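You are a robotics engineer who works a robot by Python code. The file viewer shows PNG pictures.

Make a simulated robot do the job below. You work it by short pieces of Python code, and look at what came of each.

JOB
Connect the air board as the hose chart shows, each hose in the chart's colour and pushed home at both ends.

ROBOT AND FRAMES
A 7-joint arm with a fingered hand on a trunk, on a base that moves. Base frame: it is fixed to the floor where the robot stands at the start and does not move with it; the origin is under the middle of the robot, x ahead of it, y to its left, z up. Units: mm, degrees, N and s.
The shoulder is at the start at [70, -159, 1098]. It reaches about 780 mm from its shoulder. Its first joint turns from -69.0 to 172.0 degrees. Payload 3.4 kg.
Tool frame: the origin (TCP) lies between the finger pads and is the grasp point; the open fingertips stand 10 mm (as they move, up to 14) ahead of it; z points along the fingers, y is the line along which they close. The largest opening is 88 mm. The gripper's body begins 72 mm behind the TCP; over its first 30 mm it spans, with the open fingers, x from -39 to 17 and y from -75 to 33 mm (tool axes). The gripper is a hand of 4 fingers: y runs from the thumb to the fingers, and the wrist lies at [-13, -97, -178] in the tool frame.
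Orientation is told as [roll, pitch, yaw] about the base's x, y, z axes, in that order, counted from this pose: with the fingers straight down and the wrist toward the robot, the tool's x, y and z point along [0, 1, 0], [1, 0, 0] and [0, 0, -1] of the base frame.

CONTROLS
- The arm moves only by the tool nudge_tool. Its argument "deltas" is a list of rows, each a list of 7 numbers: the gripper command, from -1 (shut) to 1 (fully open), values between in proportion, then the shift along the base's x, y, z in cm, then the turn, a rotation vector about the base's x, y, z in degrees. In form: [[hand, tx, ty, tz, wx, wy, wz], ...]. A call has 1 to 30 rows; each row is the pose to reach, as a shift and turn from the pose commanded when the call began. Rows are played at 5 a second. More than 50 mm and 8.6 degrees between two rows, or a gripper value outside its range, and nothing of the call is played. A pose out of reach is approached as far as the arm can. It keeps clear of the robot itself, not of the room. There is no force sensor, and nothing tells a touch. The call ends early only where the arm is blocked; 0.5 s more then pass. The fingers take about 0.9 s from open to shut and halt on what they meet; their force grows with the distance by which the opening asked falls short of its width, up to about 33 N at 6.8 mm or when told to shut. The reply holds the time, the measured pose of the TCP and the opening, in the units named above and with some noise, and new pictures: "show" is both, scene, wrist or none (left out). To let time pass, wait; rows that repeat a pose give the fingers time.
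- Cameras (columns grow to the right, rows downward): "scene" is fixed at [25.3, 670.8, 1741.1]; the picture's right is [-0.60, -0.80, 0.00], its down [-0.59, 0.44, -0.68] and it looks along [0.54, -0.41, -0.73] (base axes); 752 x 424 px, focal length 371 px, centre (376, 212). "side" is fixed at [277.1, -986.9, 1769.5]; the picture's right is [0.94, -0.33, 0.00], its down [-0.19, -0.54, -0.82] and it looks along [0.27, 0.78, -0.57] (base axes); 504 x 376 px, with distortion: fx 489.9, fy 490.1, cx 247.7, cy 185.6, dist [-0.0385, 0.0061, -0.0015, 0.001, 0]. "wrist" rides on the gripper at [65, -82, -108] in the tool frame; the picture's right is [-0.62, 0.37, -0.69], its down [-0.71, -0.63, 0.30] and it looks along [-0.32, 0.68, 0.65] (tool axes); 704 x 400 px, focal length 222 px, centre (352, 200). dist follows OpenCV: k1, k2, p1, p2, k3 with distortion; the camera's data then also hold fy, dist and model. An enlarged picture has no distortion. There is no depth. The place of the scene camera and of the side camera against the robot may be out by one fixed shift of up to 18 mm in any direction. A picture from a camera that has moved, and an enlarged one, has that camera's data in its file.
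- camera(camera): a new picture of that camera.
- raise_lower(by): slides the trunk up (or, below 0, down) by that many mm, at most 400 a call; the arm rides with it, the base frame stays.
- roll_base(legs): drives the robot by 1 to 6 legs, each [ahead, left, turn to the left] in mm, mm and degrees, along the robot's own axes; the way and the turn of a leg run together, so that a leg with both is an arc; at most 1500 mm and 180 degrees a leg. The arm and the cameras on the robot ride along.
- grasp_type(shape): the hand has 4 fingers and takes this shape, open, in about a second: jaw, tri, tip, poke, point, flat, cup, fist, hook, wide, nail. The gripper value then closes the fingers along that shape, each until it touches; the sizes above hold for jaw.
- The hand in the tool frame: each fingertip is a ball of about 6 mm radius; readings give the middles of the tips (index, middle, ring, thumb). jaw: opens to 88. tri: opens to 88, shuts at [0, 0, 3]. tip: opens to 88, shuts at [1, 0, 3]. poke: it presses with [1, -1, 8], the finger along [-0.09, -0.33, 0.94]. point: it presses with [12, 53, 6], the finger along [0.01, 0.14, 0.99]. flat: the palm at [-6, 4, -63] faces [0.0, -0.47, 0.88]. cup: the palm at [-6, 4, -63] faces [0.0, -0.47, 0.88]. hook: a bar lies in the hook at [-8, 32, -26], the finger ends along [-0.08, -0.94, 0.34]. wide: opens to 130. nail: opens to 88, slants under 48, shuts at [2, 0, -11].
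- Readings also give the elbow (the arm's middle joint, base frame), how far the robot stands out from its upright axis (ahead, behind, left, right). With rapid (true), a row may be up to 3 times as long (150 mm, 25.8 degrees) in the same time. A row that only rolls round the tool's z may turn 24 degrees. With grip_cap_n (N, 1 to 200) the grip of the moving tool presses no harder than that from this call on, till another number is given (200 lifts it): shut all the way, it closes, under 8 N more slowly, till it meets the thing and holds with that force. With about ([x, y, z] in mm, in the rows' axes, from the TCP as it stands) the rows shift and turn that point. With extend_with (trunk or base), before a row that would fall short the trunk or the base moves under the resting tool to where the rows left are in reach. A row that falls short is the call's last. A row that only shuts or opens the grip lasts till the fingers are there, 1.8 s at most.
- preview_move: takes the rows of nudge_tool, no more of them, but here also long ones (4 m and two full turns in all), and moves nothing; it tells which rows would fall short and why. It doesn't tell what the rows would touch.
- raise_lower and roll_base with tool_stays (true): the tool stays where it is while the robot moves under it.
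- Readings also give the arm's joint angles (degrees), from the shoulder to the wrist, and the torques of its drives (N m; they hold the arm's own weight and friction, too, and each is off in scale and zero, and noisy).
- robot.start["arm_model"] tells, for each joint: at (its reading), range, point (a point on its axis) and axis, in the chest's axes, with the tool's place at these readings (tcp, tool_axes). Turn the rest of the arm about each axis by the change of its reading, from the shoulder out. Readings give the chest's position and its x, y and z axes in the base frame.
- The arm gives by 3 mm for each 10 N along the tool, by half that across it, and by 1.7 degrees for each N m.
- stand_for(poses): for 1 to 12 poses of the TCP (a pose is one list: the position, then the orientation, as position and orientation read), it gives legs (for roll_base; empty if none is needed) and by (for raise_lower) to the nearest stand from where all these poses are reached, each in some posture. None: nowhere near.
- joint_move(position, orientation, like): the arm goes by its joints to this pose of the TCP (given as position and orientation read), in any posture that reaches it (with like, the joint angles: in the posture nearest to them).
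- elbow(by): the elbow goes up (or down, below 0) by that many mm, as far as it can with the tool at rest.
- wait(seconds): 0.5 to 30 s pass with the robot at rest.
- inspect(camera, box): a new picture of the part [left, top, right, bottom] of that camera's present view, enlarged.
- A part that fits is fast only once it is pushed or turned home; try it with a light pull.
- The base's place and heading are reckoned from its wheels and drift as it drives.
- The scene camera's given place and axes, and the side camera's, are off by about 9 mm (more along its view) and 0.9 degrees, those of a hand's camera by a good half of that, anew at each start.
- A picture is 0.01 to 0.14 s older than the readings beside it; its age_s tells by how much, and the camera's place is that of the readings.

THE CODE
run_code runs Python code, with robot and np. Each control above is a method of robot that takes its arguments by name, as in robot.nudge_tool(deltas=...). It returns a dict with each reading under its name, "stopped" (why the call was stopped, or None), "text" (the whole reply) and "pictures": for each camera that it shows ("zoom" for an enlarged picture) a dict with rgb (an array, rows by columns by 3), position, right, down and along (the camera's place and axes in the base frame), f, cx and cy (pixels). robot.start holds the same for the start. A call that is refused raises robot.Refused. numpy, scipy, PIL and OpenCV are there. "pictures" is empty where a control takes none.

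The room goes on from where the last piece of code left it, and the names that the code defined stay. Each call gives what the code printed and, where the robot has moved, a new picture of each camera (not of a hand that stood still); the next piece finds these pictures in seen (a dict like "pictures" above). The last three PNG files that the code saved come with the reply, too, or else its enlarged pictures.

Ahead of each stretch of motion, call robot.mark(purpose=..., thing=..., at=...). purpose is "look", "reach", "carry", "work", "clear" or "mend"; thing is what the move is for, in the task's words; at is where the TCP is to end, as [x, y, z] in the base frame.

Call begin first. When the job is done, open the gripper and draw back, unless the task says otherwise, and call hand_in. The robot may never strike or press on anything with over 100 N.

Request:
begin()

```text
The code runs in /workdir/runs/start0.
clock: 0.0
position: [334.6, 213.0, 1282.1]
orientation: [0.0, 0.0, 0.0]
finger_gap: 87.6
shape: jaw
fingertips: [[4.9, 48.8, 1.7], [-9.3, 50.1, 2.5], [-22.8, 50.3, -0.1], [-0.6, -50.4, 0.7]]
joint angles: [149.4, -14.8, 99.2, 53.9, 106.1, 105.0, -107.4]
joint torques: [5.41, 6.19, 2.29, -3.04, -0.42, -0.21, -0.03]
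elbow: [199.5, -62.8, 1325.5]
trunk travel left (down, up): [-720.0, 120.0]
robot x, y, heading: [0.9, 1.1, 0.1]
stands out: [399.0, 225.0, 297.0, 223.0]
chest position: [-0.1, 0.7, 1097.6]
chest axes: [[1.0, 0.0, -0.0002], [0.0, 1.0, 0.0], [0.0002, 0.0, 1.0]]
at 0 s; pictures: scene, wrist, side
```

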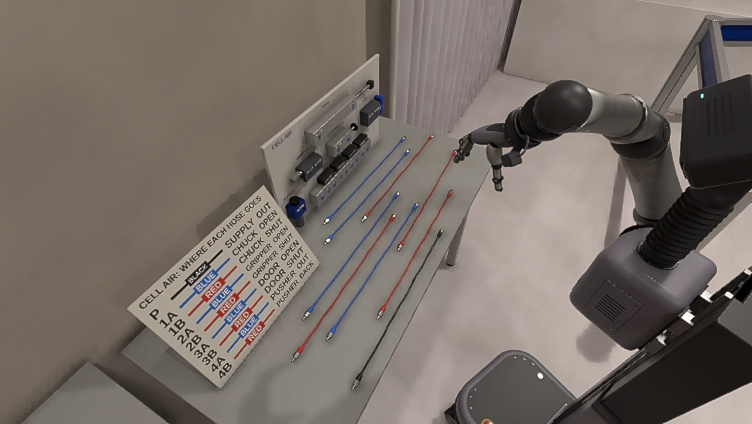

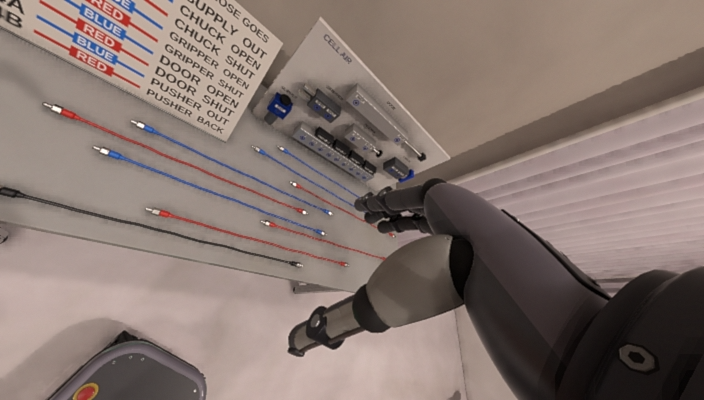

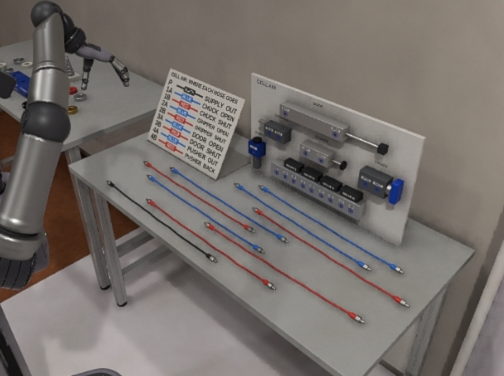

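```python
import pprint, os
from PIL import Image
S=robot.start
print(S.keys())
for k,v in S.items():
    if k not in('pictures','text'): print(k, v)
for c,p in S['pictures'].items():
    print(c,{k:v for k,v in p.items() if k!='rgb'})
print(os.getcwd(), os.listdir('.'))
r1=robot.inspect(camera='side',box=[240,60,440,250])
r2=robot.inspect(camera='scene',box=[120,170,330,400])
r3=robot.inspect(camera='scene',box=[250,45,410,235])
print(r1['text'])
for r in (r1,r2,r3):
    p=r['pictures']['zoom'];print({k:v for k,v in p.items() if k!='rgb'},p['rgb'].shape)
```

```text
dict_keys(['stopped', 'text', 'clock', 'position', 'orientation', 'finger_gap', 'shape', 'fingertips', 'joint angles', 'joint torques', 'elbow', 'trunk travel left (down, up)', 'robot x, y, heading', 'stands out', 'chest position', 'chest axes', 'pictures', 'arm_model'])
stopped None
clock 0.0
position [334.6, 213.0, 1282.1]
orientation [0.0, 0.0, 0.0]
finger_gap 87.6
shape jaw
fingertips [[4.9, 48.8, 1.7], [-9.3, 50.1, 2.5], [-22.8, 50.3, -0.1], [-0.6, -50.4, 0.7]]
joint angles [149.4, -14.8, 99.2, 53.9, 106.1, 105.0, -107.4]
joint torques [5.41, 6.19, 2.29, -3.04, -0.42, -0.21, -0.03]
elbow [199.5, -62.8, 1325.5]
trunk travel left (down, up) [-720.0, 120.0]
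robot x, y, heading [0.9, 1.1, 0.1]
stands out [399.0, 225.0, 297.0, 223.0]
chest position [-0.1, 0.7, 1097.6]
chest axes [[1.0, 0.0, -0.0002], [0.0, 1.0, 0.0], [0.0002, 0.0, 1.0]]
arm_model {'at': [149.38, -14.82, 99.18, 53.91, 106.06, 104.97, -107.36], 'range': [[-66.0, 170.0], [-23.0, 147.0], [-147.0, 147.0], [2.0, 144.0], [-164.0, 164.0], [-115.0, 115.0], [-172.0, 172.0]], 'point': [[69.8, -92.1, 0.3], [69.8, -158.8, 0.3], [111.1, -137.3, 70.1], [199.9, -59.9, 229.1], [222.7, 16.1, 286.2], [237.7, 199.4, 361.8], [270.8, 199.4, 317.8]], 'axis': [[0.0, -1.0, 0.0], [0.8607, 0.0, -0.5091], [0.4922, 0.2558, 0.832], [-0.8289, -0.1542, 0.5377], [0.0751, 0.9219, 0.3802], [-0.762, 0.2989, -0.5744], [0.602, 0.0001, -0.7985]], 'slides': [False, False, False, False, False, False, False], 'tcp': [334.6, 212.0, 184.0], 'tool_axes': [[0.0005, 1.0, 0.0005], [1.0, -0.0005, 0.0002], [0.0002, 0.0005, -1.0]]}
scene {'position': array([  25.3,  670.8, 1741.1]), 'right': array([-0.5975, -0.8019,  0.    ]), 'down': array([-0.5888,  0.4387, -0.6788]), 'along': array([ 0.5443, -0.4056, -0.7343]), 'f': 371.4, 'cx': 376.0, 'cy': 212.0, 'age_s': 0.04}
wrist {'position': array([ 252.9,  279.7, 1387.1]), 'right': array([ 0.3681, -0.6202,  0.6927]), 'down': array([-0.6298, -0.7144, -0.3049]), 'along': array([ 0.684 , -0.324 , -0.6535]), 'f': 222.4, 'cx': 352.0, 'cy': 200.0, 'age_s': 0.027}
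side {'position': array([ 277.1, -986.9, 1769.5]), 'right': array([ 0.9427, -0.3338,  0.    ]), 'down': array([-0.1897, -0.5357, -0.8228]), 'along': array([ 0.2746,  0.7756, -0.5683]), 'f': 489.9, 'cx': 247.7, 'cy': 185.6, 'fy': 490.1, 'dist': array([-0.0385,  0.0061, -0.0015,  0.001 ,  0.    ]), 'model': 'radial', 'age_s': 0.034}
/workdir/runs/start0 ['now.json', '.link', '.new', '.mark', '.shown', 'printed.txt', 'pics']
1.97 times; it has an f, cx and cy of its own
{'position': array([ 277.1, -986.9, 1769.5]), 'right': array([ 0.9427, -0.3338,  0.    ]), 'down': array([-0.1897, -0.5357, -0.8228]), 'along': array([ 0.2746,  0.7756, -0.5683]), 'f': 964.7, 'cx': 69.0, 'cy': 248.5, 'age_s': 0.034} (376, 504, 3)
{'position': array([  25.3,  670.8, 1741.1]), 'right': array([-0.5975, -0.8019,  0.    ]), 'down': array([-0.5888,  0.4387, -0.6788]), 'along': array([ 0.5443, -0.4056, -0.7343]), 'f': 684.6, 'cx': 654.4, 'cy': 77.4, 'age_s': 0.04} (424, 752, 3)
{'position': array([  25.3,  670.8, 1741.1]), 'right': array([-0.5975, -0.8019,  0.    ]), 'down': array([-0.5888,  0.4387, -0.6788]), 'along': array([ 0.5443, -0.4056, -0.7343]), 'f': 828.7, 'cx': 478.7, 'cy': 372.7, 'age_s': 0.04} (424, 752, 3)
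at 0 s; pictures: 002_zoom.png, 003_zoom.png, 004_zoom.png
```

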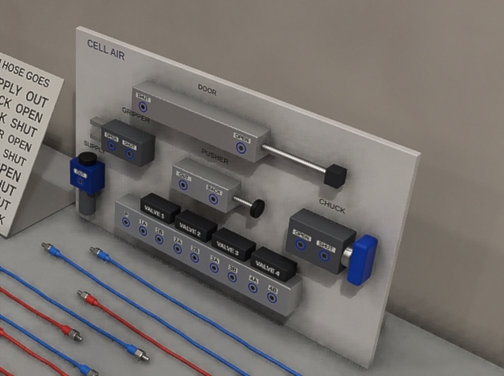

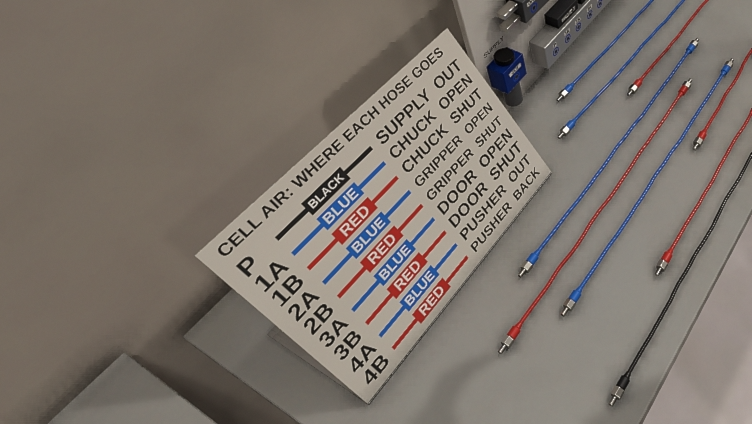

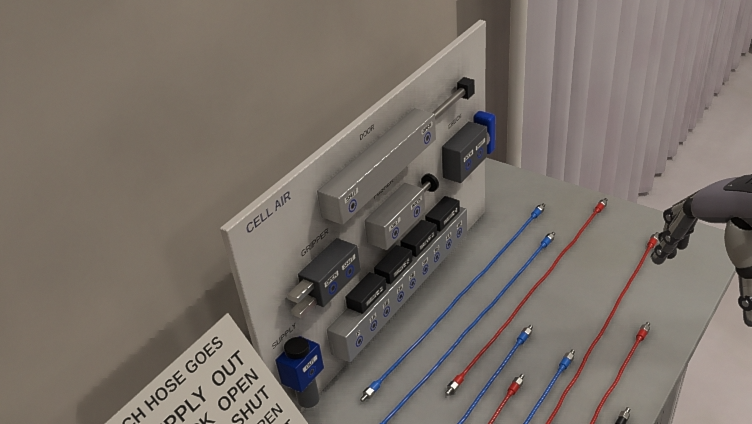

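```python
Z={}
def zoom(cam,box,name=None):
    r=robot.inspect(camera=cam,box=box); p=r['pictures']['zoom']
    if name: Z[name]=p
    return p
zoom('side',[244,95,328,158],'s1')
zoom('side',[265,150,349,213],'s2')
zoom('side',[325,150,409,213],'s3')
```

```text
at 0 s; pictures: 005_zoom.png, 006_zoom.png, 007_zoom.png
```

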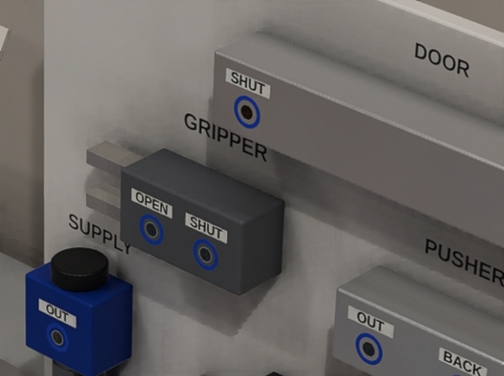

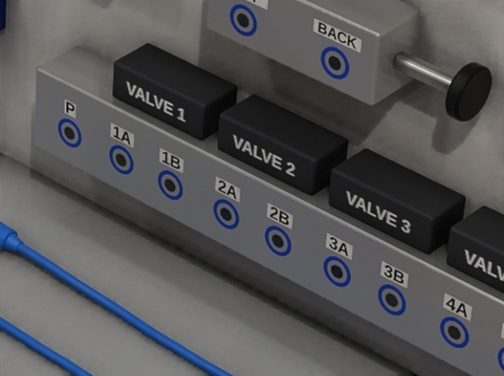

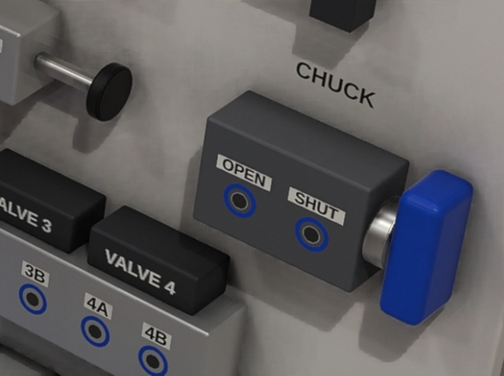

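```python
zoom('side',[295,105,379,168],'s4')
zoom('scene',[262,150,387,221],'c1')
zoom('scene',[280,95,405,166],'c2')
```

```text
at 0 s; pictures: 008_zoom.png, 009_zoom.png, 010_zoom.png
```

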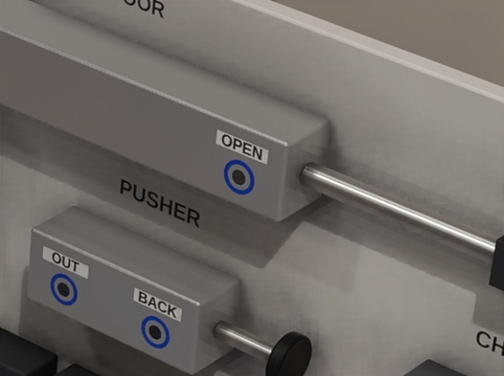

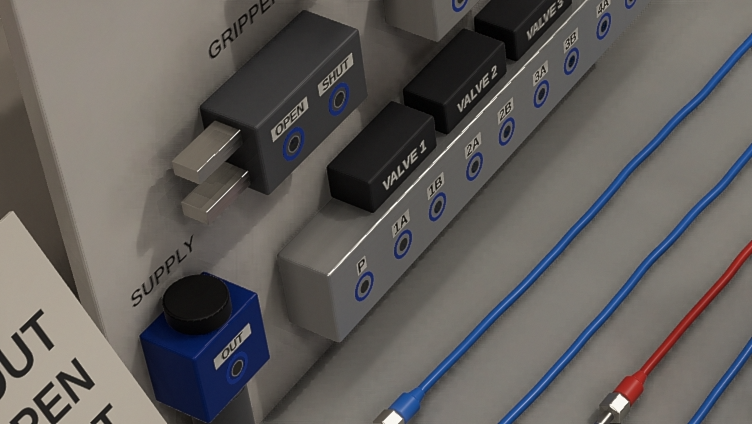

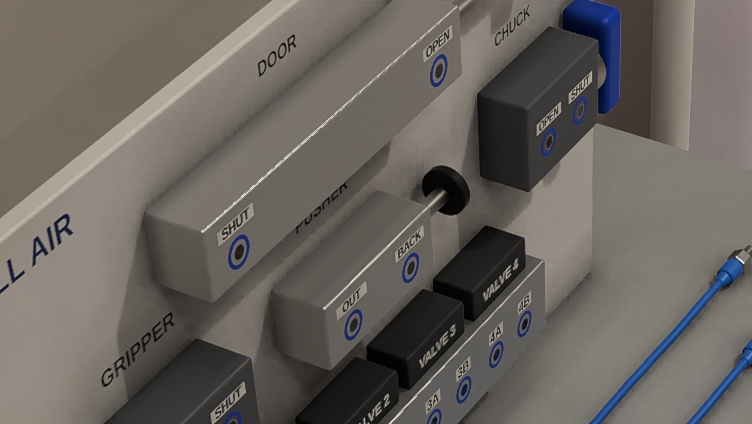

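```python
import cv2
from scipy.spatial.transform import Rotation as Rot
from scipy.optimize import least_squares
np.set_printoptions(precision=2,suppress=True,linewidth=160)
def ray(p,u,v):
    if 'dist' in p and p.get('dist') is not None:
        K=np.array([[p['f'],0,p['cx']],[0,p.get('fy',p['f']),p['cy']],[0,0,1]])
        x,y=cv2.undistortPoints(np.array([[[u,v]]],float),K,np.array(p['dist'],float))[0,0]
    else: x,y=(u-p['cx'])/p['f'],(v-p['cy'])/p['f']
    d=x*np.array(p['right'])+y*np.array(p['down'])+np.array(p['along'])
    return np.array(p['position'],float),d/np.linalg.norm(d)
def proj(p,X):
    d=np.array(X,float)-p['position']; x,y,z=d@p['right'],d@p['down'],d@p['along']
    x/=z;y/=z
    if 'dist' in p and p.get('dist') is not None:
        k1,k2,p1,p2,k3=p['dist'];r2=x*x+y*y;k=1+k1*r2+k2*r2*r2+k3*r2**3
        x,y=x*k+2*p1*x*y+p2*(r2+2*x*x),y*k+p1*(r2+2*y*y)+2*p2*x*y
    return np.array([p['cx']+p['f']*x,p['cy']+p.get('fy',p['f'])*y])
def tri(rays):
    A=np.zeros((3,3));b=np.zeros(3)
    for o,d in rays:
        M=np.eye(3)-np.outer(d,d);A+=M;b+=M@o
    X=np.linalg.solve(A,b)
    return X,[float(np.linalg.norm((np.eye(3)-np.outer(d,d))@(X-o))) for o,d in rays]
def ring(p,u,v,R=24):
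    im=p['rgb'].astype(float)
    b=im[...,2]-0.5*(im[...,0]+im[...,1])
    for it in range(3):
        yy,xx=np.mgrid[:im.shape[0],:im.shape[1]]
        m=((xx-u)**2+(yy-v)**2<R*R)
        w=np.clip(b-25,0,40)*m
        u,v=(w*xx).sum()/w.sum(),(w*yy).sum()/w.sum()
    return u+0.5,v+0.5
obs={
'P':[('s2',70,132),('c1',364,286)],'1A':[('s2',121,159),('c1',402,244)],'1B':[('s2',170,185),('c1',437,206)],
'2A':[('s2',226,214),('c1',474,166)],'2B':[('s2',278,241),('c1',507,131)],'3A':[('s2',338,271),('c1',541,94)],
'3B':[('s2',392,300),('c1',571,61)],'4A':[('s2',455,332),('c2',496,354)],'4B':[('s3',153,361),('c2',524,323)],
'SUP':[('s1',57,338),('c1',236,368)],'GO':[('s1',152,229),('c1',293,143)],'GS':[('s1',205,254),('c1',339,99)],
'DS':[('s1',246,111),('c2',239,251)],'DO':[('s4',239,177),('c2',439,70)],'PO':[('s4',64,289),('c2',353,325)],
'PB':[('s4',155,332),('c2',411,267)],'CO':[('s3',240,200),('c2',548,141)],'CS':[('s3',311,234),('c2',580,110)]}
OBS={};P0={}
for k,o in obs.items():
    rs=[];OBS[k]=[]
    for n,u,v in o:
        if k!='SUP': uu,vv=ring(Z[n],u,v,21)
        else: uu,vv=u+.5,v+.5
        if np.hypot(uu-u,vv-v)>2.5: print('  dev',k,n,uu-u,vv-v); uu,vv=u+.5,v+.5
        OBS[k].append((n,uu,vv)); rs.append(ray(Z[n],uu,vv))
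    X,e=tri(rs);P0[k]=X;print(k,X,np.round(e,1))
```

```text
P [833.34 291.02 863.87] [0.1 0.1]
1A [849.7  255.67 863.85] [0.4 0.4]
1B [864.93 223.18 863.65] [0.8 0.8]
2A [881.75 186.98 863.62] [1.2 1.2]
2B [896.9  154.17 863.84] [1.4 1.4]
3A [913.74 117.98 863.71] [1.8 1.8]
3B [928.84  85.51 863.56] [2.1 2.1]
4A [945.78  49.24 863.65] [2.4 2.4]
4B [960.79  16.67 863.88] [2.9 2.9]
SUP [786.78 390.65 899.48] [1.1 1.1]
GO [816.72 325.51 998.69] [0.5 0.5]
GS [833.61 289.34 998.55] [0.1 0.1]
DS [ 843.83  266.81 1092.29] [0.1 0.1]
DO [ 924.13   94.64 1091.86] [1.5 1.5]
PO [882.22 185.19 987.34] [0.9 0.9]
PB [907.55 130.83 987.21] [1.4 1.4]
CO [974.91 -14.25 979.27] [2.8 2.8]
CS [991.05 -51.23 979.71] [3.4 3.4]
at 0 s; pictures: none, as the robot has not moved
```

```python
A=np.array(list(P0.values()));c=A.mean(0);u,s,vt=np.linalg.svd(A-c);print(vt,s,(A-c)@vt[2])
zoom('side',[95,145,221,239],'h1')
zoom('side',[190,170,316,264],'h2')
zoom('side',[310,240,436,334],'h3')
```

```text
[[ 0.42 -0.91 -0.02]
 [-0.01  0.02 -1.  ]
 [ 0.91  0.42  0.  ]] [562.19 337.07   0.93] [-0.01 -0.06  0.07  0.08  0.    0.04  0.06  0.15  0.04 -0.18 -0.16 -0.08 -0.02  0.31  0.12  0.2   0.18 -0.76]
at 0 s; pictures: 011_zoom.png, 012_zoom.png, 013_zoom.png
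```

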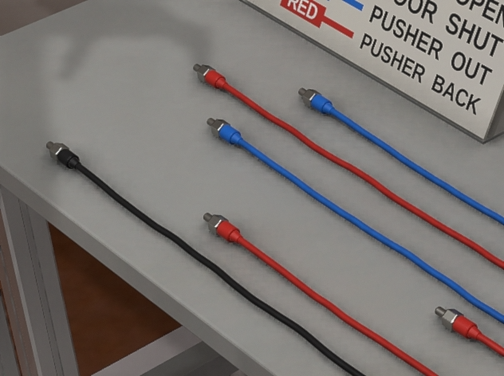

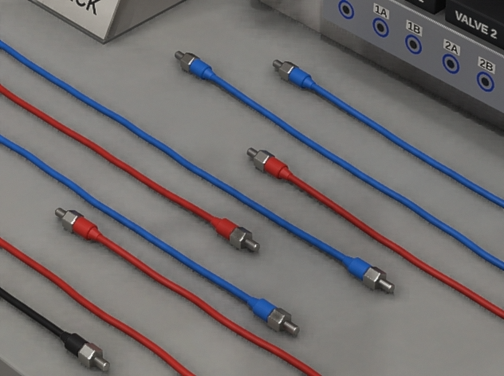

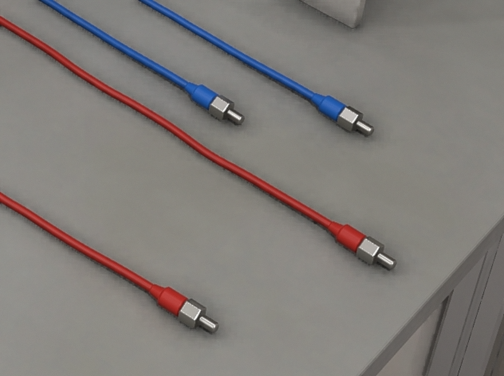

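```python
zoom('scene',[270,295,446,395],'g1')
zoom('scene',[300,175,476,275],'g2')
zoom('scene',[365,115,491,186],'g3')
```

```text
at 0 s; pictures: 014_zoom.png, 015_zoom.png, 016_zoom.png
```

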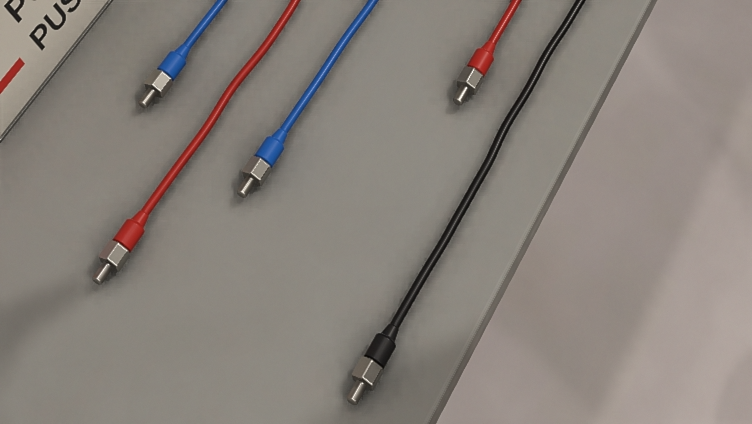

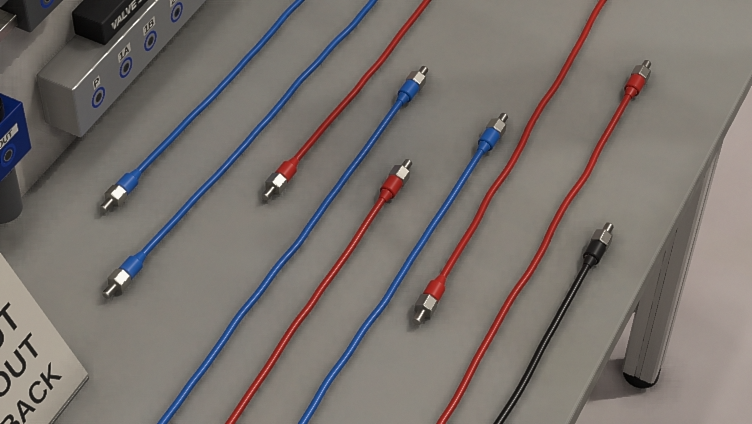

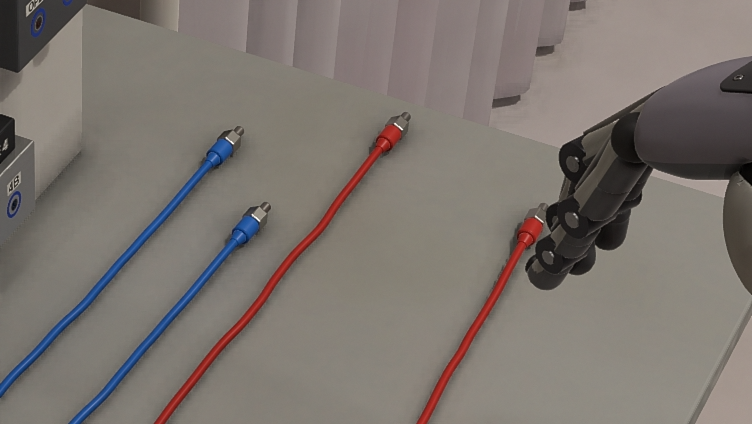

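```python
zoom('side',[230,250,314,313],'h4')
H={'B1L':[('h2',277,63),('g2',104,209)],'B1R':[('h3',371,131),('g3',241,129)],
'B2L':[('h2',177,54),('g2',107,294)],'B2R':[('h3',240,120),('g3',267,205)],
'R1L':[('h2',250,151),('g2',268,198)],'R1R':[('h3',392,266),('g3',407,115)],
'B3L':[('h1',301,91),('g1',143,104)],'B3R':[('h2',391,290),('g2',425,68)],
'R2L':[('h1',196,66),('g1',99,279)],'R2R':[('h2',256,248),('g2',409,161)],
'B4L':[('h1',209,120),('g1',242,194)],'B4R':[('h2',295,330),('g2',504,116)],
'R3L':[('h2',57,211),('g2',418,321)],'R3R':[('h3',214,328),('g3',544,205)],
'R4L':[('h1',206,216),('g1',459,101)],
'KL':[('h1',49,144),('g1',354,400)],'KR':[('h2',105,367),('g2',609,225)]}
T0={}
for k,o in H.items():
    X,e=tri([ray(Z[n],u+.5,v+.5) for n,u,v in o]);T0[k]=X;print(k,X,np.round(e,1))
for h in ['B1','B2','R1','B3','R2','B4','R3','K']:
    d=T0[h+'R']-T0[h+'L'];print(h,np.linalg.norm(d),np.degrees(np.arctan2(d[1],d[0])))
def up(p,box,s=4,name='up.png'):
    im=Image.fromarray(p['rgb']).crop(box);im=im.resize((im.width*s,im.height*s),Image.BICUBIC);im.save(name)
zoom('scene',[300,340-5,425,406],'g4')
zoom('side',[350,270,434,333],'h5')
```

```text
B1L [783.97 323.61 797.88] [0.5 0.5]
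B1R [1005.55 -213.12  798.86] [4.9 4.9]
B2L [707.31 366.31 798.67] [1.1 1.1]
B2R [ 926.73 -171.47  797.96] [3.8 3.8]
R1L [717.63 212.35 797.15] [1.5 1.5]
R1R [ 948.35 -321.02  797.48] [4.8 4.8]
B3L [519.07 547.63 797.07] [3.5 3.5]
B3R [759.08  17.04 796.08] [1.4 1.4]
R2L [435.11 623.38 797.78] [4.2 4.2]
R2R [681.2   96.74 796.35] [0.7 0.7]
B4L [430.14 527.77 796.53] [3.5 3.5]
B4R [675.31   0.23 795.72] [1.7 1.7]
R3L [549.96 192.73 795.9 ] [0.3 0.3]
R3R [ 814.44 -325.55  796.68] [4.2 4.2]
R4L [401.28 382.69 794.78] [2.5 2.5]
KL [289.4  539.59 794.37] [4.1 4.1]
KR [535.13  11.94 793.96] [0.5 0.5]
B1 580.6671271452221 -67.56733636649683
B2 580.8225532280728 -67.8043589400565
R1 581.1324771947291 -66.60763031473725
B3 582.3390864856987 -65.66109098577483
R2 581.3018969881573 -64.9539945481056
B4 581.7309237683284 -65.07326807005435
R3 581.8627890340543 -62.96508679610191
K 582.0700311609177 -65.02768704138045
at 0 s; pictures: 017_zoom.png, 018_zoom.png, 019_zoom.png
```

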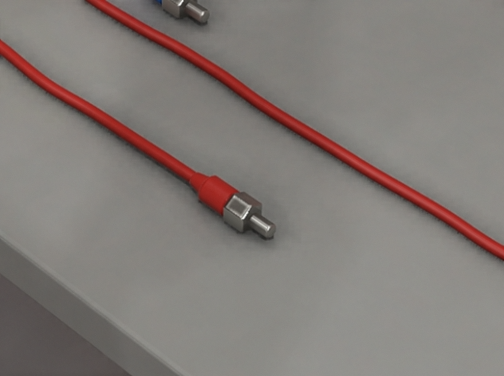

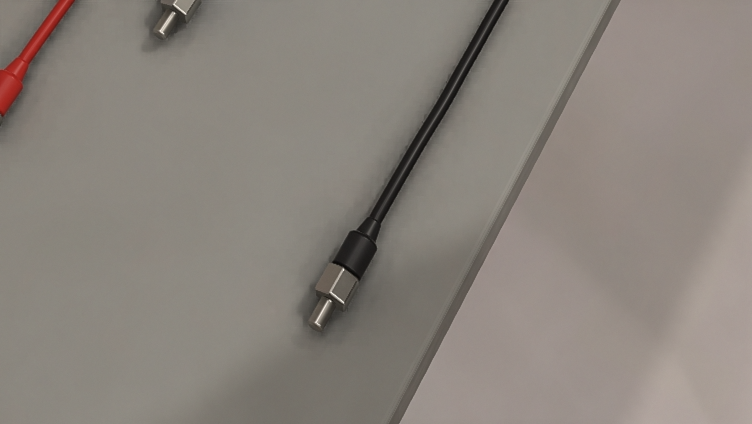

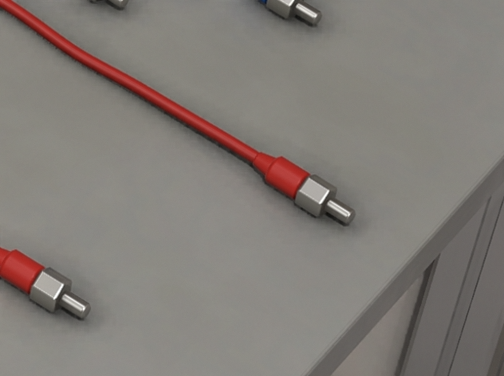

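```python
zoom('scene',[430,85,590,200],'hand1')
zoom('side',[50,20,150,105],'hand2')
zoom('wrist',[230,80,450,215],'w0')
```

```text
at 0 s; pictures: 020_zoom.png, 021_zoom.png, 022_zoom.png
```

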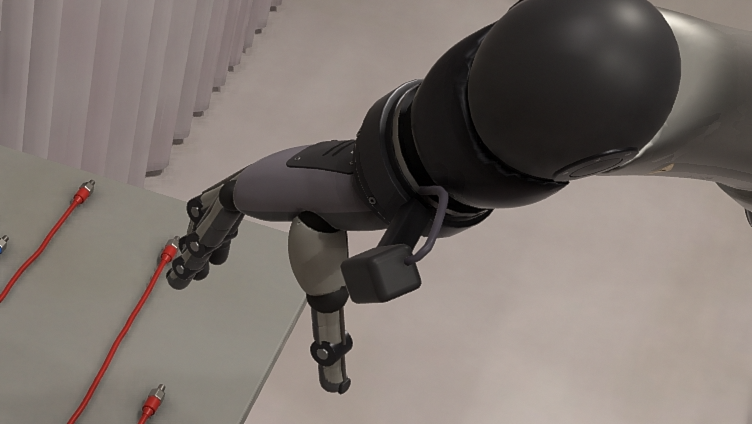

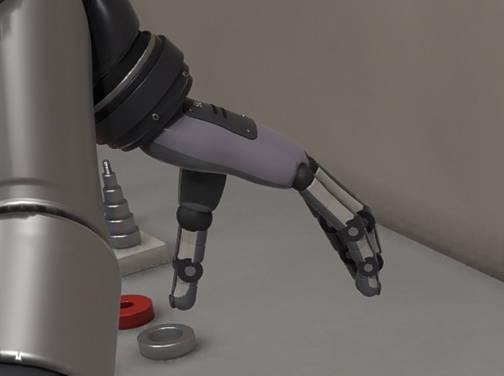

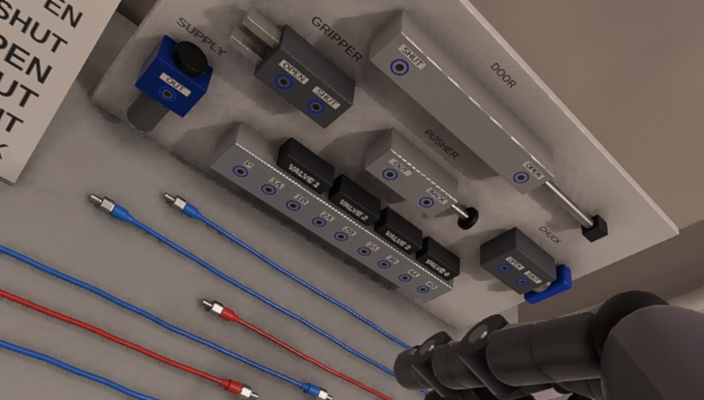

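```python
AM=S['arm_model']
q0=np.array(AM['at']);AX=np.array(AM['axis']);AX/=np.linalg.norm(AX,axis=1)[:,None];PT=np.array(AM['point']);RNG=np.array(AM['range'])
TCP0=np.array(AM['tcp']);RT0=np.array(AM['tool_axes']).T
def rotm(a,t):
    K=np.array([[0,-a[2],a[1]],[a[2],0,-a[0]],[-a[1],a[0],0]]);return np.eye(3)+np.sin(t)*K+(1-np.cos(t))*K@K
def fk(q,full=False):
    R=np.eye(3);t=np.zeros(3);pts=[];axs=[]
    for i in range(7):
        pts.append(R@PT[i]+t);axs.append(R@AX[i])
        Ri=rotm(AX[i],np.radians(q[i]-q0[i]));t=R@(PT[i]-Ri@PT[i])+t;R=R@Ri
    p=R@TCP0+t;Rt=R@RT0
    return (p,Rt,np.array(pts),np.array(axs)) if full else (p,Rt)
RB=np.array([[0,1,0],[1,0,0],[0,0,-1.]]).T
def o2R(o): return Rot.from_euler('xyz',o,degrees=True).as_matrix()@RB
def R2o(R): return Rot.from_matrix(R@RB.T).as_euler('xyz',degrees=True)
ang=np.radians(24.9)
nB=np.array([np.cos(ang),np.sin(ang),0]);sB=np.array([np.sin(ang),-np.cos(ang),0]);UP=np.array([0,0,1.])
OB=P0['P'].copy();OB[2]=0
def tob(X): d=np.array(X)-OB;return np.array([d@sB,d@nB,d[2]])
def frb(b): return OB+b[0]*sB+b[1]*nB+b[2]*UP
def onz(p,u,v,z):
    o,d=ray(p,u,v);return o+d*(z-o[2])/d[2]
sc=S['pictures']['scene'];sd=S['pictures']['side'];wr=S['pictures']['wrist']
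for nm,p,u,v in [('table FL',sd,69,166),('table BR',sd,475,251),('table right edge',sd,395,352),('table front',sd,240,312),('table front',sc,358,420),('table FR',sc,490,165),('table BL',sc,121,351),('chart FL',sc,221,388),('chart FR',sc,320,265),('chart FR',sd,217,181),('board R',sd,400,245)]:
    print(nm,tob(onz(p,u,v,788)))
for nm,a,b in [('board TL',(sc,262,147),(sd,251,73)),('board TR',(sc,378,54),(sd,425,139)),('chart TR',(sc,263,185),(sd,218,84))]:
    X,e=tri([ray(*a),ray(*b)]);print(nm,tob(X),e)
for k in P0: print(k,tob(P0[k]))
T0['R4R'],_=tri([ray(Z['h4'],271,232),ray(Z['g2'],648.5,62.5)])
for k in T0: print(k,tob(T0[k]))
print('robot',tob([0,0,0]),'scene',tob(sc['position']),'side',tob(sd['position']))
for nm,p,u,v in [('base front',sc,455,405),('base',sc,500,350),('base',sc,530,352)]:
    print(nm,onz(p,u,v,250),onz(p,u,v,150))
zoom('scene',[400,200,752,424],'base')
zoom('side',[0,150,300,376],'legs')
```

```text
table FL [-653.41 -438.88  788.  ]
table BR [627.37 194.36 788.  ]
table right edge [ 651.58 -285.47  788.  ]
table front [ 304.54 -462.98  788.  ]
table front [-503.11 -427.72  788.  ]
table FR [ 527.76 -430.21  788.  ]
table BL [-657.03  194.68  788.  ]
chart FL [-601.24  -99.65  788.  ]
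chart FR [-187.98 -107.81  788.  ]
chart FR [-187.84 -106.62  788.  ]
board R [455.    58.65 788.  ]
board TL [-158.71   35.68 1164.37] [2.900187088061462, 2.900187088061277]
board TR [ 462.16   40.4  1159.01] [2.5023734967881204, 2.5023734967886684]
chart TR [-242.33  -31.31 1125.71] [8.852692117672884, 8.852692117672872]
P [  0.     0.   863.87]
1A [ 38.95  -0.04 863.85]
1B [ 74.83   0.1  863.65]
2A [114.75   0.1  863.62]
2B [150.89   0.03 863.84]
3A [190.81   0.07 863.71]
3B [226.62   0.1  863.56]
4A [266.65   0.19 863.65]
4B [302.51   0.09 863.88]
SUP [-109.98   -0.28  899.48]
GO [-38.28  -0.55 998.69]
GS [  1.64  -0.46 998.55]
DS [  26.38   -0.68 1092.29]
DO [ 216.35   -0.33 1091.86]
PO [116.58  -0.22 987.34]
PB [176.54  -0.14 987.21]
CO [336.5   -0.11 979.27]
CS [376.83  -1.05 979.71]
B1L [-50.35 -31.06 797.88]
B1R [529.78 -56.06 798.86]
B2L [-121.36  -82.61  798.67]
B2R [ 458.82 -110.01  797.96]
R1L [  22.64 -138.08  797.15]
R1R [ 603.57 -153.37  797.48]
B3L [-365.07 -177.01  797.07]
B3R [ 217.24 -182.71  796.08]
R2L [-469.13 -221.27  797.78]
R2R [ 112.16 -219.79  796.35]
B4L [-384.5  -266.04  796.53]
B4R [ 197.23 -265.77  795.72]
R3L [ -30.16 -298.42  795.9 ]
R3R [ 551.3  -276.74  796.68]
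R4L [-265.06 -353.3   794.78]
KL [-454.48 -388.72  794.37]
KR [ 127.59 -387.99  793.96]
R4R [ 317.73 -347.77  795.1 ]
robot [ -86.9 -878.4    0. ] scene [-684.69 -573.02 1741.1 ] side [  924.93 -1042.58  1769.5 ]
base front [177.88 193.18 250.  ] [188.11 161.14 150.  ]
base [ 215.8  -100.54  250.  ] [ 228.57 -152.27  150.  ]
base [ 137.64 -191.68  250.  ] [ 145.17 -249.52  150.  ]
at 0 s; pictures: 023_zoom.png, 024_zoom.png
```

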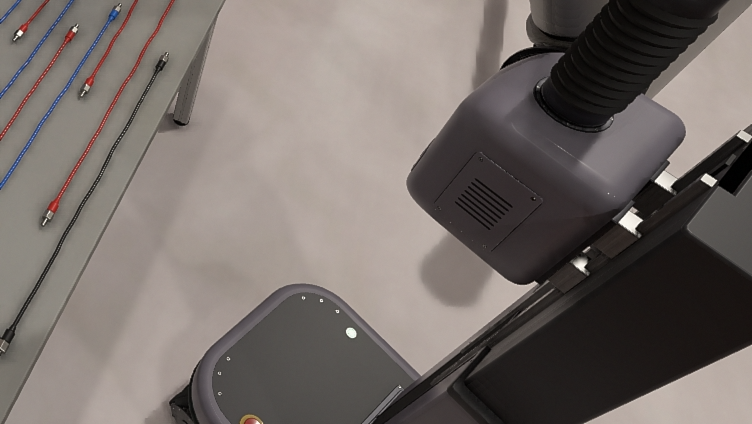

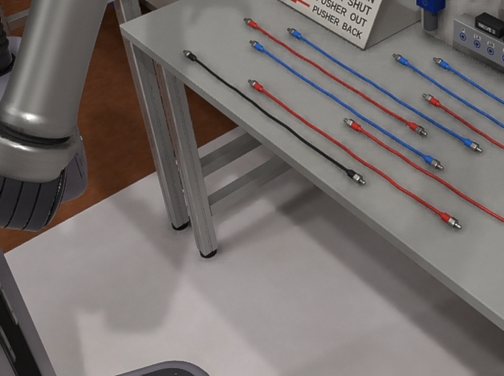

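```python
SH=PT[1].copy();WR0=PT[5].copy();WT=RT0.T@(WR0-TCP0)
def sub1(w,u,v):
    up_=u-w*(w@u);vp=v-w*(w@v);return np.arctan2(w@np.cross(up_,vp),up_@vp)
def sub2(w1,w2,u,v):
    c=w1@w2;a=(c*(w2@u)-w1@v)/(c*c-1);b=(c*(w1@v)-w2@u)/(c*c-1);x=np.cross(w1,w2)
    g=(u@u-a*a-b*b-2*a*b*c)/(x@x)
    if g<0: return []
    out=[]
    for sg in(1,-1):
        z=a*w1+b*w2+sg*np.sqrt(g)*x;out.append((sub1(w1,z,v),sub1(w2,u,z)))
    return out
def dec3(R,w1,w2,w3):
    out=[]
    for t1,t2 in sub2(w1,w2,w3,R@w3):
        R3=(rotm(w1,t1)@rotm(w2,t2)).T@R;p=np.cross(w3,w2);out.append(np.degrees([t1,t2,sub1(w3,p,R3@p)]))
    return out
q4s=np.linspace(2,144,400);W4=np.array([PT[3]+rotm(AX[3],np.radians(a-q0[3]))@(WR0-PT[3])-SH for a in q4s]);D4=np.linalg.norm(W4,axis=1)
i0=int(np.argmax(D4));print('max',D4.max(),q4s[i0],'min',D4.min())
def wrapq(q,idx):
    mid=RNG[idx].mean(1);return (q-mid+180)%360-180+mid
def ik_all(p,R,phis=np.radians(np.arange(0,360,10))):
    W=p+R@WT-SH;d=np.linalg.norm(W)
    if d>D4.max() or d<D4.min(): return []
    q4=np.interp(-d,-D4[i0:],q4s[i0:]);R4=rotm(AX[3],np.radians(q4-q0[3]));w4=PT[3]+R4@(WR0-PT[3])-SH
    a=w4/np.linalg.norm(w4);b=W/d
    e=PT[3]-SH;e=e-a*(a@e);e/=np.linalg.norm(e)
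    dn=-UP-b*(b@-UP);dn/=np.linalg.norm(dn)
    Ra=np.array([b,dn,np.cross(b,dn)]).T@np.array([a,e,np.cross(a,e)])
    out=[]
    for ph in phis:
        Rs=rotm(b,ph)@Ra
        for s3 in dec3(Rs,*AX[:3]):
            qs=wrapq(s3+q0[:3],[0,1,2])
            if (qs<RNG[:3,0]).any() or (qs>RNG[:3,1]).any(): continue
            for w3 in dec3((Rs@R4).T@R@RT0.T,*AX[4:]):
                qw=wrapq(w3+q0[4:],[4,5,6])
                if (qw<RNG[4:,0]).any() or (qw>RNG[4:,1]).any(): continue
                out.append((np.degrees(ph),np.r_[qs,q4,qw],SH+Rs@(PT[3]-SH)))
    return out
def margin(q): return np.minimum(q-RNG[:,0],RNG[:,1]-q).min()
def Rgrip(psi,tau=35,roll=0):
    d=np.cos(np.radians(psi))*nB-np.sin(np.radians(psi))*sB;t=np.radians(tau)
    z=d*np.sin(t)-UP*np.cos(t);x=d*np.cos(t)+UP*np.sin(t)
    return rotm(d,np.radians(roll))@np.array([x,np.cross(z,x),z]).T
def stand(sb,nb,hd,h):
    c=frb([sb,nb,h]);Rc=rotm(UP,ang+np.radians(hd));return c,Rc
def sols(st,pb,R):
    c,Rc=st;return ik_all(Rc.T@(frb(pb)-c),Rc.T@R)
def summ(st,pb,R):
    L=sols(st,pb,R);s=''
    for sg in (1,-1):
        l=[x for x in L if np.sign(x[1][5])==sg]
        if l:
            b=max(l,key=lambda x:margin(x[1]));s+=' | ph%4d m%3d %s'%(b[0],margin(b[1]),np.round(b[1]).astype(int))
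        else: s+=' | none'
    return s
for st_ in [(-50,-620,0,1217),(-100,-600,-20,1217),(50,-620,25,1217)]:
    st=stand(*st_);print(st_)
    for k in ['SUP','P','4B','CS','DS','DO']:
        b=tob(P0[k]);b[1]=-20;print(' ',k,summ(st,b,Rgrip(0)))
    for k in T0:
        b=tob(T0[k]);sg=1 if k[-1]=='L' else -1;b[0]+=sg*35;print(' ',k,summ(st,b,Rgrip(90*sg)))
```

```text
max 574.8949866473595 11.609022556390977 min 231.574153035325
(-50, -620, 0, 1217)
  SUP  | ph 280 m 10 [ 68 -13  87  43  29  96 -16] | ph 280 m  8 [  68  -13   87   43 -151  -96  164]
  P  | ph 250 m 28 [80  5 61 65 49 86 -2] | ph 280 m  6 [  64   10   88   65 -157  -95  165]
  4B  | ph 220 m 60 [97 37 31 78 46 53 -1] | ph 160 m 22 [ 101    0  -18   78 -111  -22 -150]
  CS  | ph 239 m 57 [110  58  42  84  47  58 -28] | ph 250 m 25 [  99   62   59   84 -137  -63  146]
  DS  | ph 220 m 31 [124   8  45  87  85  82  -8] | ph 260 m  8 [  99   21   81   87 -126 -107  162]
  DO  | ph 230 m 39 [130  37  36  98  69  73 -19] | ph 260 m 22 [ 104   51   74   98 -130  -92  149]
  B1L  | ph 260 m 55 [  64   33   77   68   57    9 -107] | ph 270 m 46 [  57   33   89   68 -117  -13   58]
  B1R  | none | none
  B2L  | ph 280 m 54 [ 51  31  93  81  25  24 -87] | ph 310 m 15 [  30   25  126   81 -148  -34   58]
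  B2R  | none | none
  R1L  | ph 200 m 48 [ 96  26  12  95 -54  36  38] | ph 190 m 36 [  98   18    5   95  128  -42 -135]
  R1R  | none | none
  B3L  | ph 300 m 16 [ 46  -6  88  65   3  44 -66] | ph 239 m  3 [  76  -20   43   65 -161  -38  161]
  B3R  | ph 210 m 27 [ 81   7  27  49 127  88  40] | ph 210 m 27 [  81    7   27   49  -53  -88 -140]
  R2L  | none | none
  R2R  | ph 230 m 22 [ 78   3  42  56 119  92  58] | ph 230 m 22 [  78    3   42   56  -61  -92 -122]
  B4L  | ph 320 m 16 [ 32  -6  92  77 -11  56 -68] | ph   0 m  8 [  7 -13 119  77 155 -48  83]
  B4R  | ph 220 m 35 [ 87  16  32  79 118  80  60] | ph 220 m 35 [  87   16   32   79  -62  -80 -120]
  R3L  | ph 180 m 20 [ 92   3   0 123 -31  75  29] | ph 250 m 16 [ 61  60  53 123 147 -40 149]
  R3R  | ph 190 m 42 [ 79  42  16  44 117  69  11] | ph  50 m 22 [  46   11 -105   44   86  -78  149]
  R4L  | ph 300 m 34 [ 45  14  66 110 -15  71 -43] | ph  10 m 11 [-14  10 122 110 152 -49  78]
  KL  | ph 340 m  2 [ 16 -21  87  67 -28  62 -63] | ph 340 m  2 [ 16 -21  87  67 152 -62 117]
  KR  | ph 239 m 38 [ 81  17  41 102 108  76  88] | ph 239 m 38 [ 81  17  41 102 -72 -76 -92]
  R4R  | ph 200 m 45 [ 96  27  12  98 112  61  59] | ph 200 m 45 [  96   27   12   98  -68  -61 -121]
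(-100, -600, -20, 1217)
  SUP  | none | none
  P  | ph 290 m 15 [ 59  -8  91  56  13  89 -25] | ph 270 m  8 [  69   -9   75   56 -149  -85  163]
  4B  | ph 270 m 50 [ 67  28  88  61  23  61 -37] | ph 250 m 19 [  78   25   66   61 -145  -56  153]
  CS  | ph 250 m 58 [ 92  36  66  66  48  55 -44] | ph 250 m 31 [  92   36   66   66 -132  -55  136]
  DS  | ph 239 m 22 [110  -1  68  79  68  89 -19] | ph 260 m 14 [  98    3   83   79 -128 -100  155]
  DO  | ph 230 m 42 [120  20  49  86  69  68 -27] | ph 260 m 29 [  99   29   79   86 -131  -85  142]
  B1L  | ph 230 m 24 [  77    3   43   51 -139   10  113] | ph 280 m 34 [ 57  12  91  51 -83 -20  12]
  B1R  | none | none
  B2L  | ph 290 m 37 [  50   15   94   71   48   24 -122] | ph 290 m 31 [  50   15   94   71 -132  -24   58]
  B2R  | none | none
  R1L  | ph 250 m 58 [  71   36   61   84   52    1 -107] | ph 260 m 59 [  64   38   74   84 -101   -8   38]
  R1R  | none | none
  B3L  | ph 320 m  8 [ 33 -15  92  65   3  40 -90] | none
  B3R  | none | none
  R2L  | none | none
  R2R  | ph 250 m 11 [ 68 -11  56  41  97 104  49] | ph 250 m 11 [  68  -11   56   41  -83 -104 -131]
  B4L  | ph 330 m 12 [ 23 -10  87  80 -10  51 -83] | ph  20 m  4 [ -9 -17 118  80 159 -42  56]
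  B4R  | ph 230 m 25 [ 81   3  40  68 107  90  53] | ph 230 m 25 [  81    3   40   68  -73  -90 -127]
  R3L  | ph 200 m 26 [ 94  10  11 118 -43  54  16] | ph 300 m 17 [   2   49  129  118 -146  -29   45]
  R3R  | none | none
  R4L  | ph   0 m 32 [  -5   17  107  112  -17   47 -108] | ph 340 m  2 [ 13  20  90 112 161 -52  93]
  KL  | ph  10 m  8 [ -8 -15  91  76 -39  51 -88] | ph  10 m  8 [ -8 -15  91  76 141 -51  92]
  KR  | ph 239 m 27 [ 81   5  41  97 104  82  80] | ph 239 m 27 [  81    5   41   97  -76  -82 -100]
  R4R  | ph 210 m 39 [ 92  17  22  88 105  72  52] | ph 210 m 39 [  92   17   22   88  -75  -72 -128]
(50, -620, 25, 1217)
  SUP  | ph 239 m 23 [84  0 55 48 70 92  2] | ph 290 m  3 [  64    4  102   48 -158 -106  168]
  P  | ph 220 m 35 [94 12 34 74 78 77 16] | ph 200 m  8 [ 100    1   18   74  -86  -66 -163]
  4B  | ph 180 m 46 [112  30 -12  98  55  42  37] | ph 160 m 37 [ 108   15  -23   98 -123  -29 -129]
  CS  | ph 160 m 37 [129  18 -38 106  46  20  47] | ph 160 m 29 [ 129   18  -38  106 -134  -20 -133]
  DS  | ph 210 m 34 [135  16  27  95  96  81   1] | ph 160 m  2 [141 -20  -7  95 -40 -49 163]
  DO  | ph 170 m 20 [149   1 -21 114 106  33  -5] | ph 260 m 10 [ 126   73   52  114 -128 -103  161]
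  B1L  | ph 220 m 59 [ 88  40  32  84 -26  25  15] | ph 190 m 16 [  96   21    6   84  147  -35 -132]
  B1R  | none | none
  B2L  | ph 230 m 52 [85 35 39 91 -8 36 -3] | none
  B2R  | ph  50 m 20 [  49   25 -104   22  -89   94   -7] | ph 230 m  6 [  57   47   71   22  -87  -93 -165]
  R1L  | ph 170 m 35 [ 98  18  -9 109 -32  62  49] | ph 190 m 19 [  99   34    2  109  145  -53 -146]
  R1R  | none | none
  B3L  | ph 290 m 25 [ 52   2  89  61   5  50 -50] | ph 239 m  9 [  76   -8   47   61 -154  -43  162]
  B3R  | ph 210 m 32 [ 87  29  26  70 132  79  54] | ph 200 m 40 [  90   23   16   70  -39  -75 -130]
  R2L  | none | none
  R2R  | ph 230 m 29 [ 81  23  44  69 126  85  70] | ph 210 m 36 [  87   13   25   69  -36  -77 -118]
  B4L  | ph 300 m 19 [ 46  -3  89  68  -3  62 -47] | ph 350 m 11 [ 19 -12 127  68 151 -54 103]
  B4R  | ph 220 m 40 [ 89  33  30  91 123  72  72] | ph 210 m 48 [  93   27   21   91  -48  -66 -113]
  R3L  | ph 180 m 15 [ 87  -2   0 128  -8  90  42] | ph 260 m 15 [ 44  63  64 128 147 -63 156]
  R3R  | ph 190 m 54 [ 99  69  -1  77 108  61  32] | ph  70 m 32 [ 50  10 -70  77  75 -63 139]
  R4L  | ph 330 m 38 [ 18  15 100 103 -26  74 -57] | ph   0 m 21 [ -4   6 123 103 143 -61 102]
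  KL  | none | none
  KR  | ph 230 m 38 [ 86  21  33 105 123  59  94] | ph 230 m 38 [ 86  21  33 105 -57 -59 -86]
  R4R  | ph 190 m 32 [ 98  35   2 111 120  46  70] | ph 170 m 32 [  97   18   -9  111  -35  -34 -127]
at 0 s; pictures: none, as the robot has not moved
```

```python
def RgripB(psi,tau=25,roll=0):
    R=Rgrip(psi,tau,roll);return R@np.diag([-1,-1,1])
for st_ in [(0,-600,0,1217),(50,-600,20,1217),(0,-600,0,1120)]:
    st=stand(*st_);print(st_)
    for k in ['SUP','P','2B','4B','CS','PO','DS','DO']:
        b=tob(P0[k]);b[1]=-20;print(' B',k,summ(st,b,RgripB(0)))
    for k in T0:
        if k[-1]=='L':continue
        b=tob(T0[k]);b[0]-=35;print(' B',k,summ(st,b,RgripB(-90)))
p=zoom('side',[140,55,266,150],'ch1');q=zoom('scene',[230,160,355,231],'ch2');w=zoom('wrist',[190,0,366,100],'ch3')
```

```text
(0, -600, 0, 1217)
 B SUP  | ph 280 m 38 [ 69  16  93  70  78  38 133] | ph 280 m 38 [  69   16   93   70 -102  -38  -47]
 B P  | ph 270 m 54 [ 69  31  86  75  95  31 116] | ph 270 m 54 [ 69  31  86  75 -85 -31 -64]
 B 2B  | ph 270 m 50 [ 63  48  96  74 113  40  86] | ph 250 m 66 [  81   46   67   74  -40  -30 -106]
 B 4B  | ph 170 m 46 [  96   24  -12   51 -116   62   15] | ph 260 m 47 [  67   53   91   51  -42  -55 -124]
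 B CS  | ph 170 m 39 [ 107   30  -19   45 -124   76   25] | ph 250 m 42 [  91   57   68   45  -29  -69 -127]
 B PO  | ph 270 m 55 [ 81  52  92  87 109  46 106] | ph 239 m 56 [110  44  48  87 -33 -30 -94]
 B DS  | ph 260 m 49 [104  40  77  89 114  45 123] | ph 250 m 55 [113  38  65  89 -55 -39 -62]
 B DO  | ph 280 m 41 [ 85  59 105  80 115  67  98] | ph 260 m 58 [110  59  68  80 -46 -57 -90]
 B B1R  | ph 180 m 55 [ 91  36  -1  58 -24  11 -18] | ph 140 m 26 [  85   17  -33   58  137  -22 -143]
 B B2R  | ph 190 m 57 [103  38   0  86   1  29 -50] | ph 260 m  3 [  34   69  113   86 -160  -40   46]
 B R1R  | ph 170 m 63 [ 95  45 -12  65 -49  24   3] | ph 239 m 24 [  45   76   94   65 -139  -13   30]
 B B3R  | ph 200 m 29 [102   8  13 114  31  61 -46] | ph 190 m 16 [ 103    0    7  114 -148  -57  142]
 B R2R  | ph 239 m 30 [ 86  13  39 113  35  84 -63] | ph 230 m 23 [  91    6   33  113 -140  -79  124]
 B B4R  | ph 200 m 18 [ 98  -2  12 126  32  73 -32] | ph 200 m 15 [  98   -2   12  126 -148  -73  148]
 B R3R  | ph 130 m 46 [ 90  26 -38  98 -28  60   7] | ph 180 m 19 [116  59 -23  98 144 -40 146]
 B KR  | ph   0 m 13 [ -15   37  114  131  -43   98 -121] | ph   0 m 13 [-15  37 114 131 137 -98  59]
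 B R4R  | ph 130 m  9 [ 84 -11 -18 134  14  82   3] | ph 270 m  8 [127 123  -9 134 156 -62  58]
(50, -600, 20, 1217)
 B SUP  | ph 210 m 37 [109  15  25  84 -76   6 -14] | ph 250 m 57 [  89   34   63   84 -105  -20  -16]
 B P  | ph 220 m 54 [105  36  28  90 -96   6 -15] | ph 230 m 54 [100  42  38  90 -55  -2 -63]
 B 2B  | ph 190 m 53 [ 116   35   -6   90 -103   34   -5] | ph 239 m 53 [  96   69   46   90  -32  -18 -108]
 B 4B  | ph 170 m 54 [ 110   41  -23   74 -109   57    1] | ph 239 m 41 [  83   81   60   74  -22  -40 -131]
 B CS  | ph 170 m 41 [ 129   43  -40   70 -121   70   12] | ph 260 m 52 [ 110   92   58   70  -42  -63 -117]
 B PO  | ph 250 m 41 [124  72  38 102 119  28 110] | ph 250 m 41 [124  72  38 102 -61 -28 -70]
 B DS  | ph 250 m 40 [130  59  47 103 115  36 132] | ph 260 m 41 [116  63  65 103 -75 -43 -44]
 B DO  | ph 160 m 28 [ 142    9  -44   97 -107   68   19] | ph 180 m 17 [ 152   21  -34   97   56  -55 -154]
 B B1R  | ph 160 m 67 [ 98  45 -23  76 -25  27  -2] | ph 270 m 12 [ 156  116    6   76 -152  -34   24]
 B B2R  | ph 140 m 45 [ 95  24 -33  99 -12  44   7] | none
 B R1R  | ph 130 m 63 [ 86  45 -38  80 -34  47  21] | ph 190 m 21 [135  78 -36  80 142 -24 148]
 B B3R  | ph 180 m 22 [102   4  -1 122  35  59 -22] | ph 190 m 17 [ 102   13    4  122 -146  -64  150]
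 B R2R  | ph 220 m 25 [ 95  10  25 118  48  77 -40] | ph 220 m 25 [  95   10   25  118 -132  -77  140]
 B B4R  | ph 190 m 13 [ 96  -4   5 131  41  71 -12] | ph 210 m 13 [  93   14   13  131 -145  -82  154]
 B R3R  | ph 100 m 38 [ 71  31 -41 106 -17  77  22] | ph 310 m 22 [ -39    7 -121  106 -142  -45  -42]
 B KR  | ph  20 m 14 [ -32   26  130  130  -53  100 -118] | ph  20 m 14 [ -32   26  130  130  127 -100   62]
 B R4R  | ph  90 m  6 [ 71 -14 -18 137  28  84  25] | ph  90 m  6 [  71  -14  -18  137 -152  -84 -155]
(0, -600, 0, 1120)
 B SUP  | ph 239 m 36 [104  13  59  78 118  23 132] | ph 270 m 41 [ 85  19  88  78 -92 -41 -40]
 B P  | ph 250 m 49 [ 96  33  64  85 114  26 119] | ph 270 m 58 [ 80  36  88  85 -86 -39 -55]
 B 2B  | ph 270 m 52 [ 76  54  94  84 112  46  98] | ph 239 m 60 [ 106   47   48   84  -29  -31 -103]
 B 4B  | ph 170 m 43 [ 114   21  -20   64 -118   65   18] | ph 260 m 57 [  84   61   82   64  -43  -58 -113]
 B CS  | ph 170 m 32 [ 120   27  -26   47 -126   82   31] | ph 230 m 41 [ 119   51   30   47   -7  -73 -128]
 B PO  | ph 270 m 50 [ 95  52  89  88 114  54 111] | ph 260 m 55 [106  51  73  88 -56 -48 -73]
 B DS  | ph 270 m 46 [106  38  92  82 113  61 126] | ph 260 m 55 [115  37  79  82 -58 -55 -58]
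 B DO  | ph 280 m 39 [102  56  98  74 120  76 101] | ph 260 m 46 [123  54  64  74 -41 -67 -87]
 B B1R  | ph 180 m 56 [114  33 -14  74 -29   9 -14] | ph 230 m 37 [ 106   63   32   74 -126  -23   41]
 B B2R  | ph 180 m 43 [123  27 -17 100  -4  25 -36] | ph 250 m 17 [  93   79   57  100 -147  -43   47]
 B R1R  | ph 160 m 55 [114  34 -34  81 -57  29  18] | ph 239 m 35 [ 135   85   10   81 -124  -20   19]
 B B3R  | ph 180 m 15 [125  -8   5 129  36  47 -34] | ph 180 m 15 [ 125   -8    5  129 -144  -47  146]
 B R2R  | ph 210 m 16 [118  -3  30 128  56  68 -50] | ph 210 m 16 [ 118   -3   30  128 -124  -68  130]
 B B4R  | ph 180 m  1 [124 -17  11 143  38  58 -20] | ph 180 m  1 [ 124  -17   11  143 -142  -58  160]
 B R3R  | ph 110 m 32 [ 92   9 -59 112 -32  72  28] | ph 270 m 22 [ 114  124   48  112 -139  -38    3]
 B KR  | none | none
 B R4R  | none | none
at 0 s; pictures: 025_zoom.png, 026_zoom.png, 027_zoom.png
```

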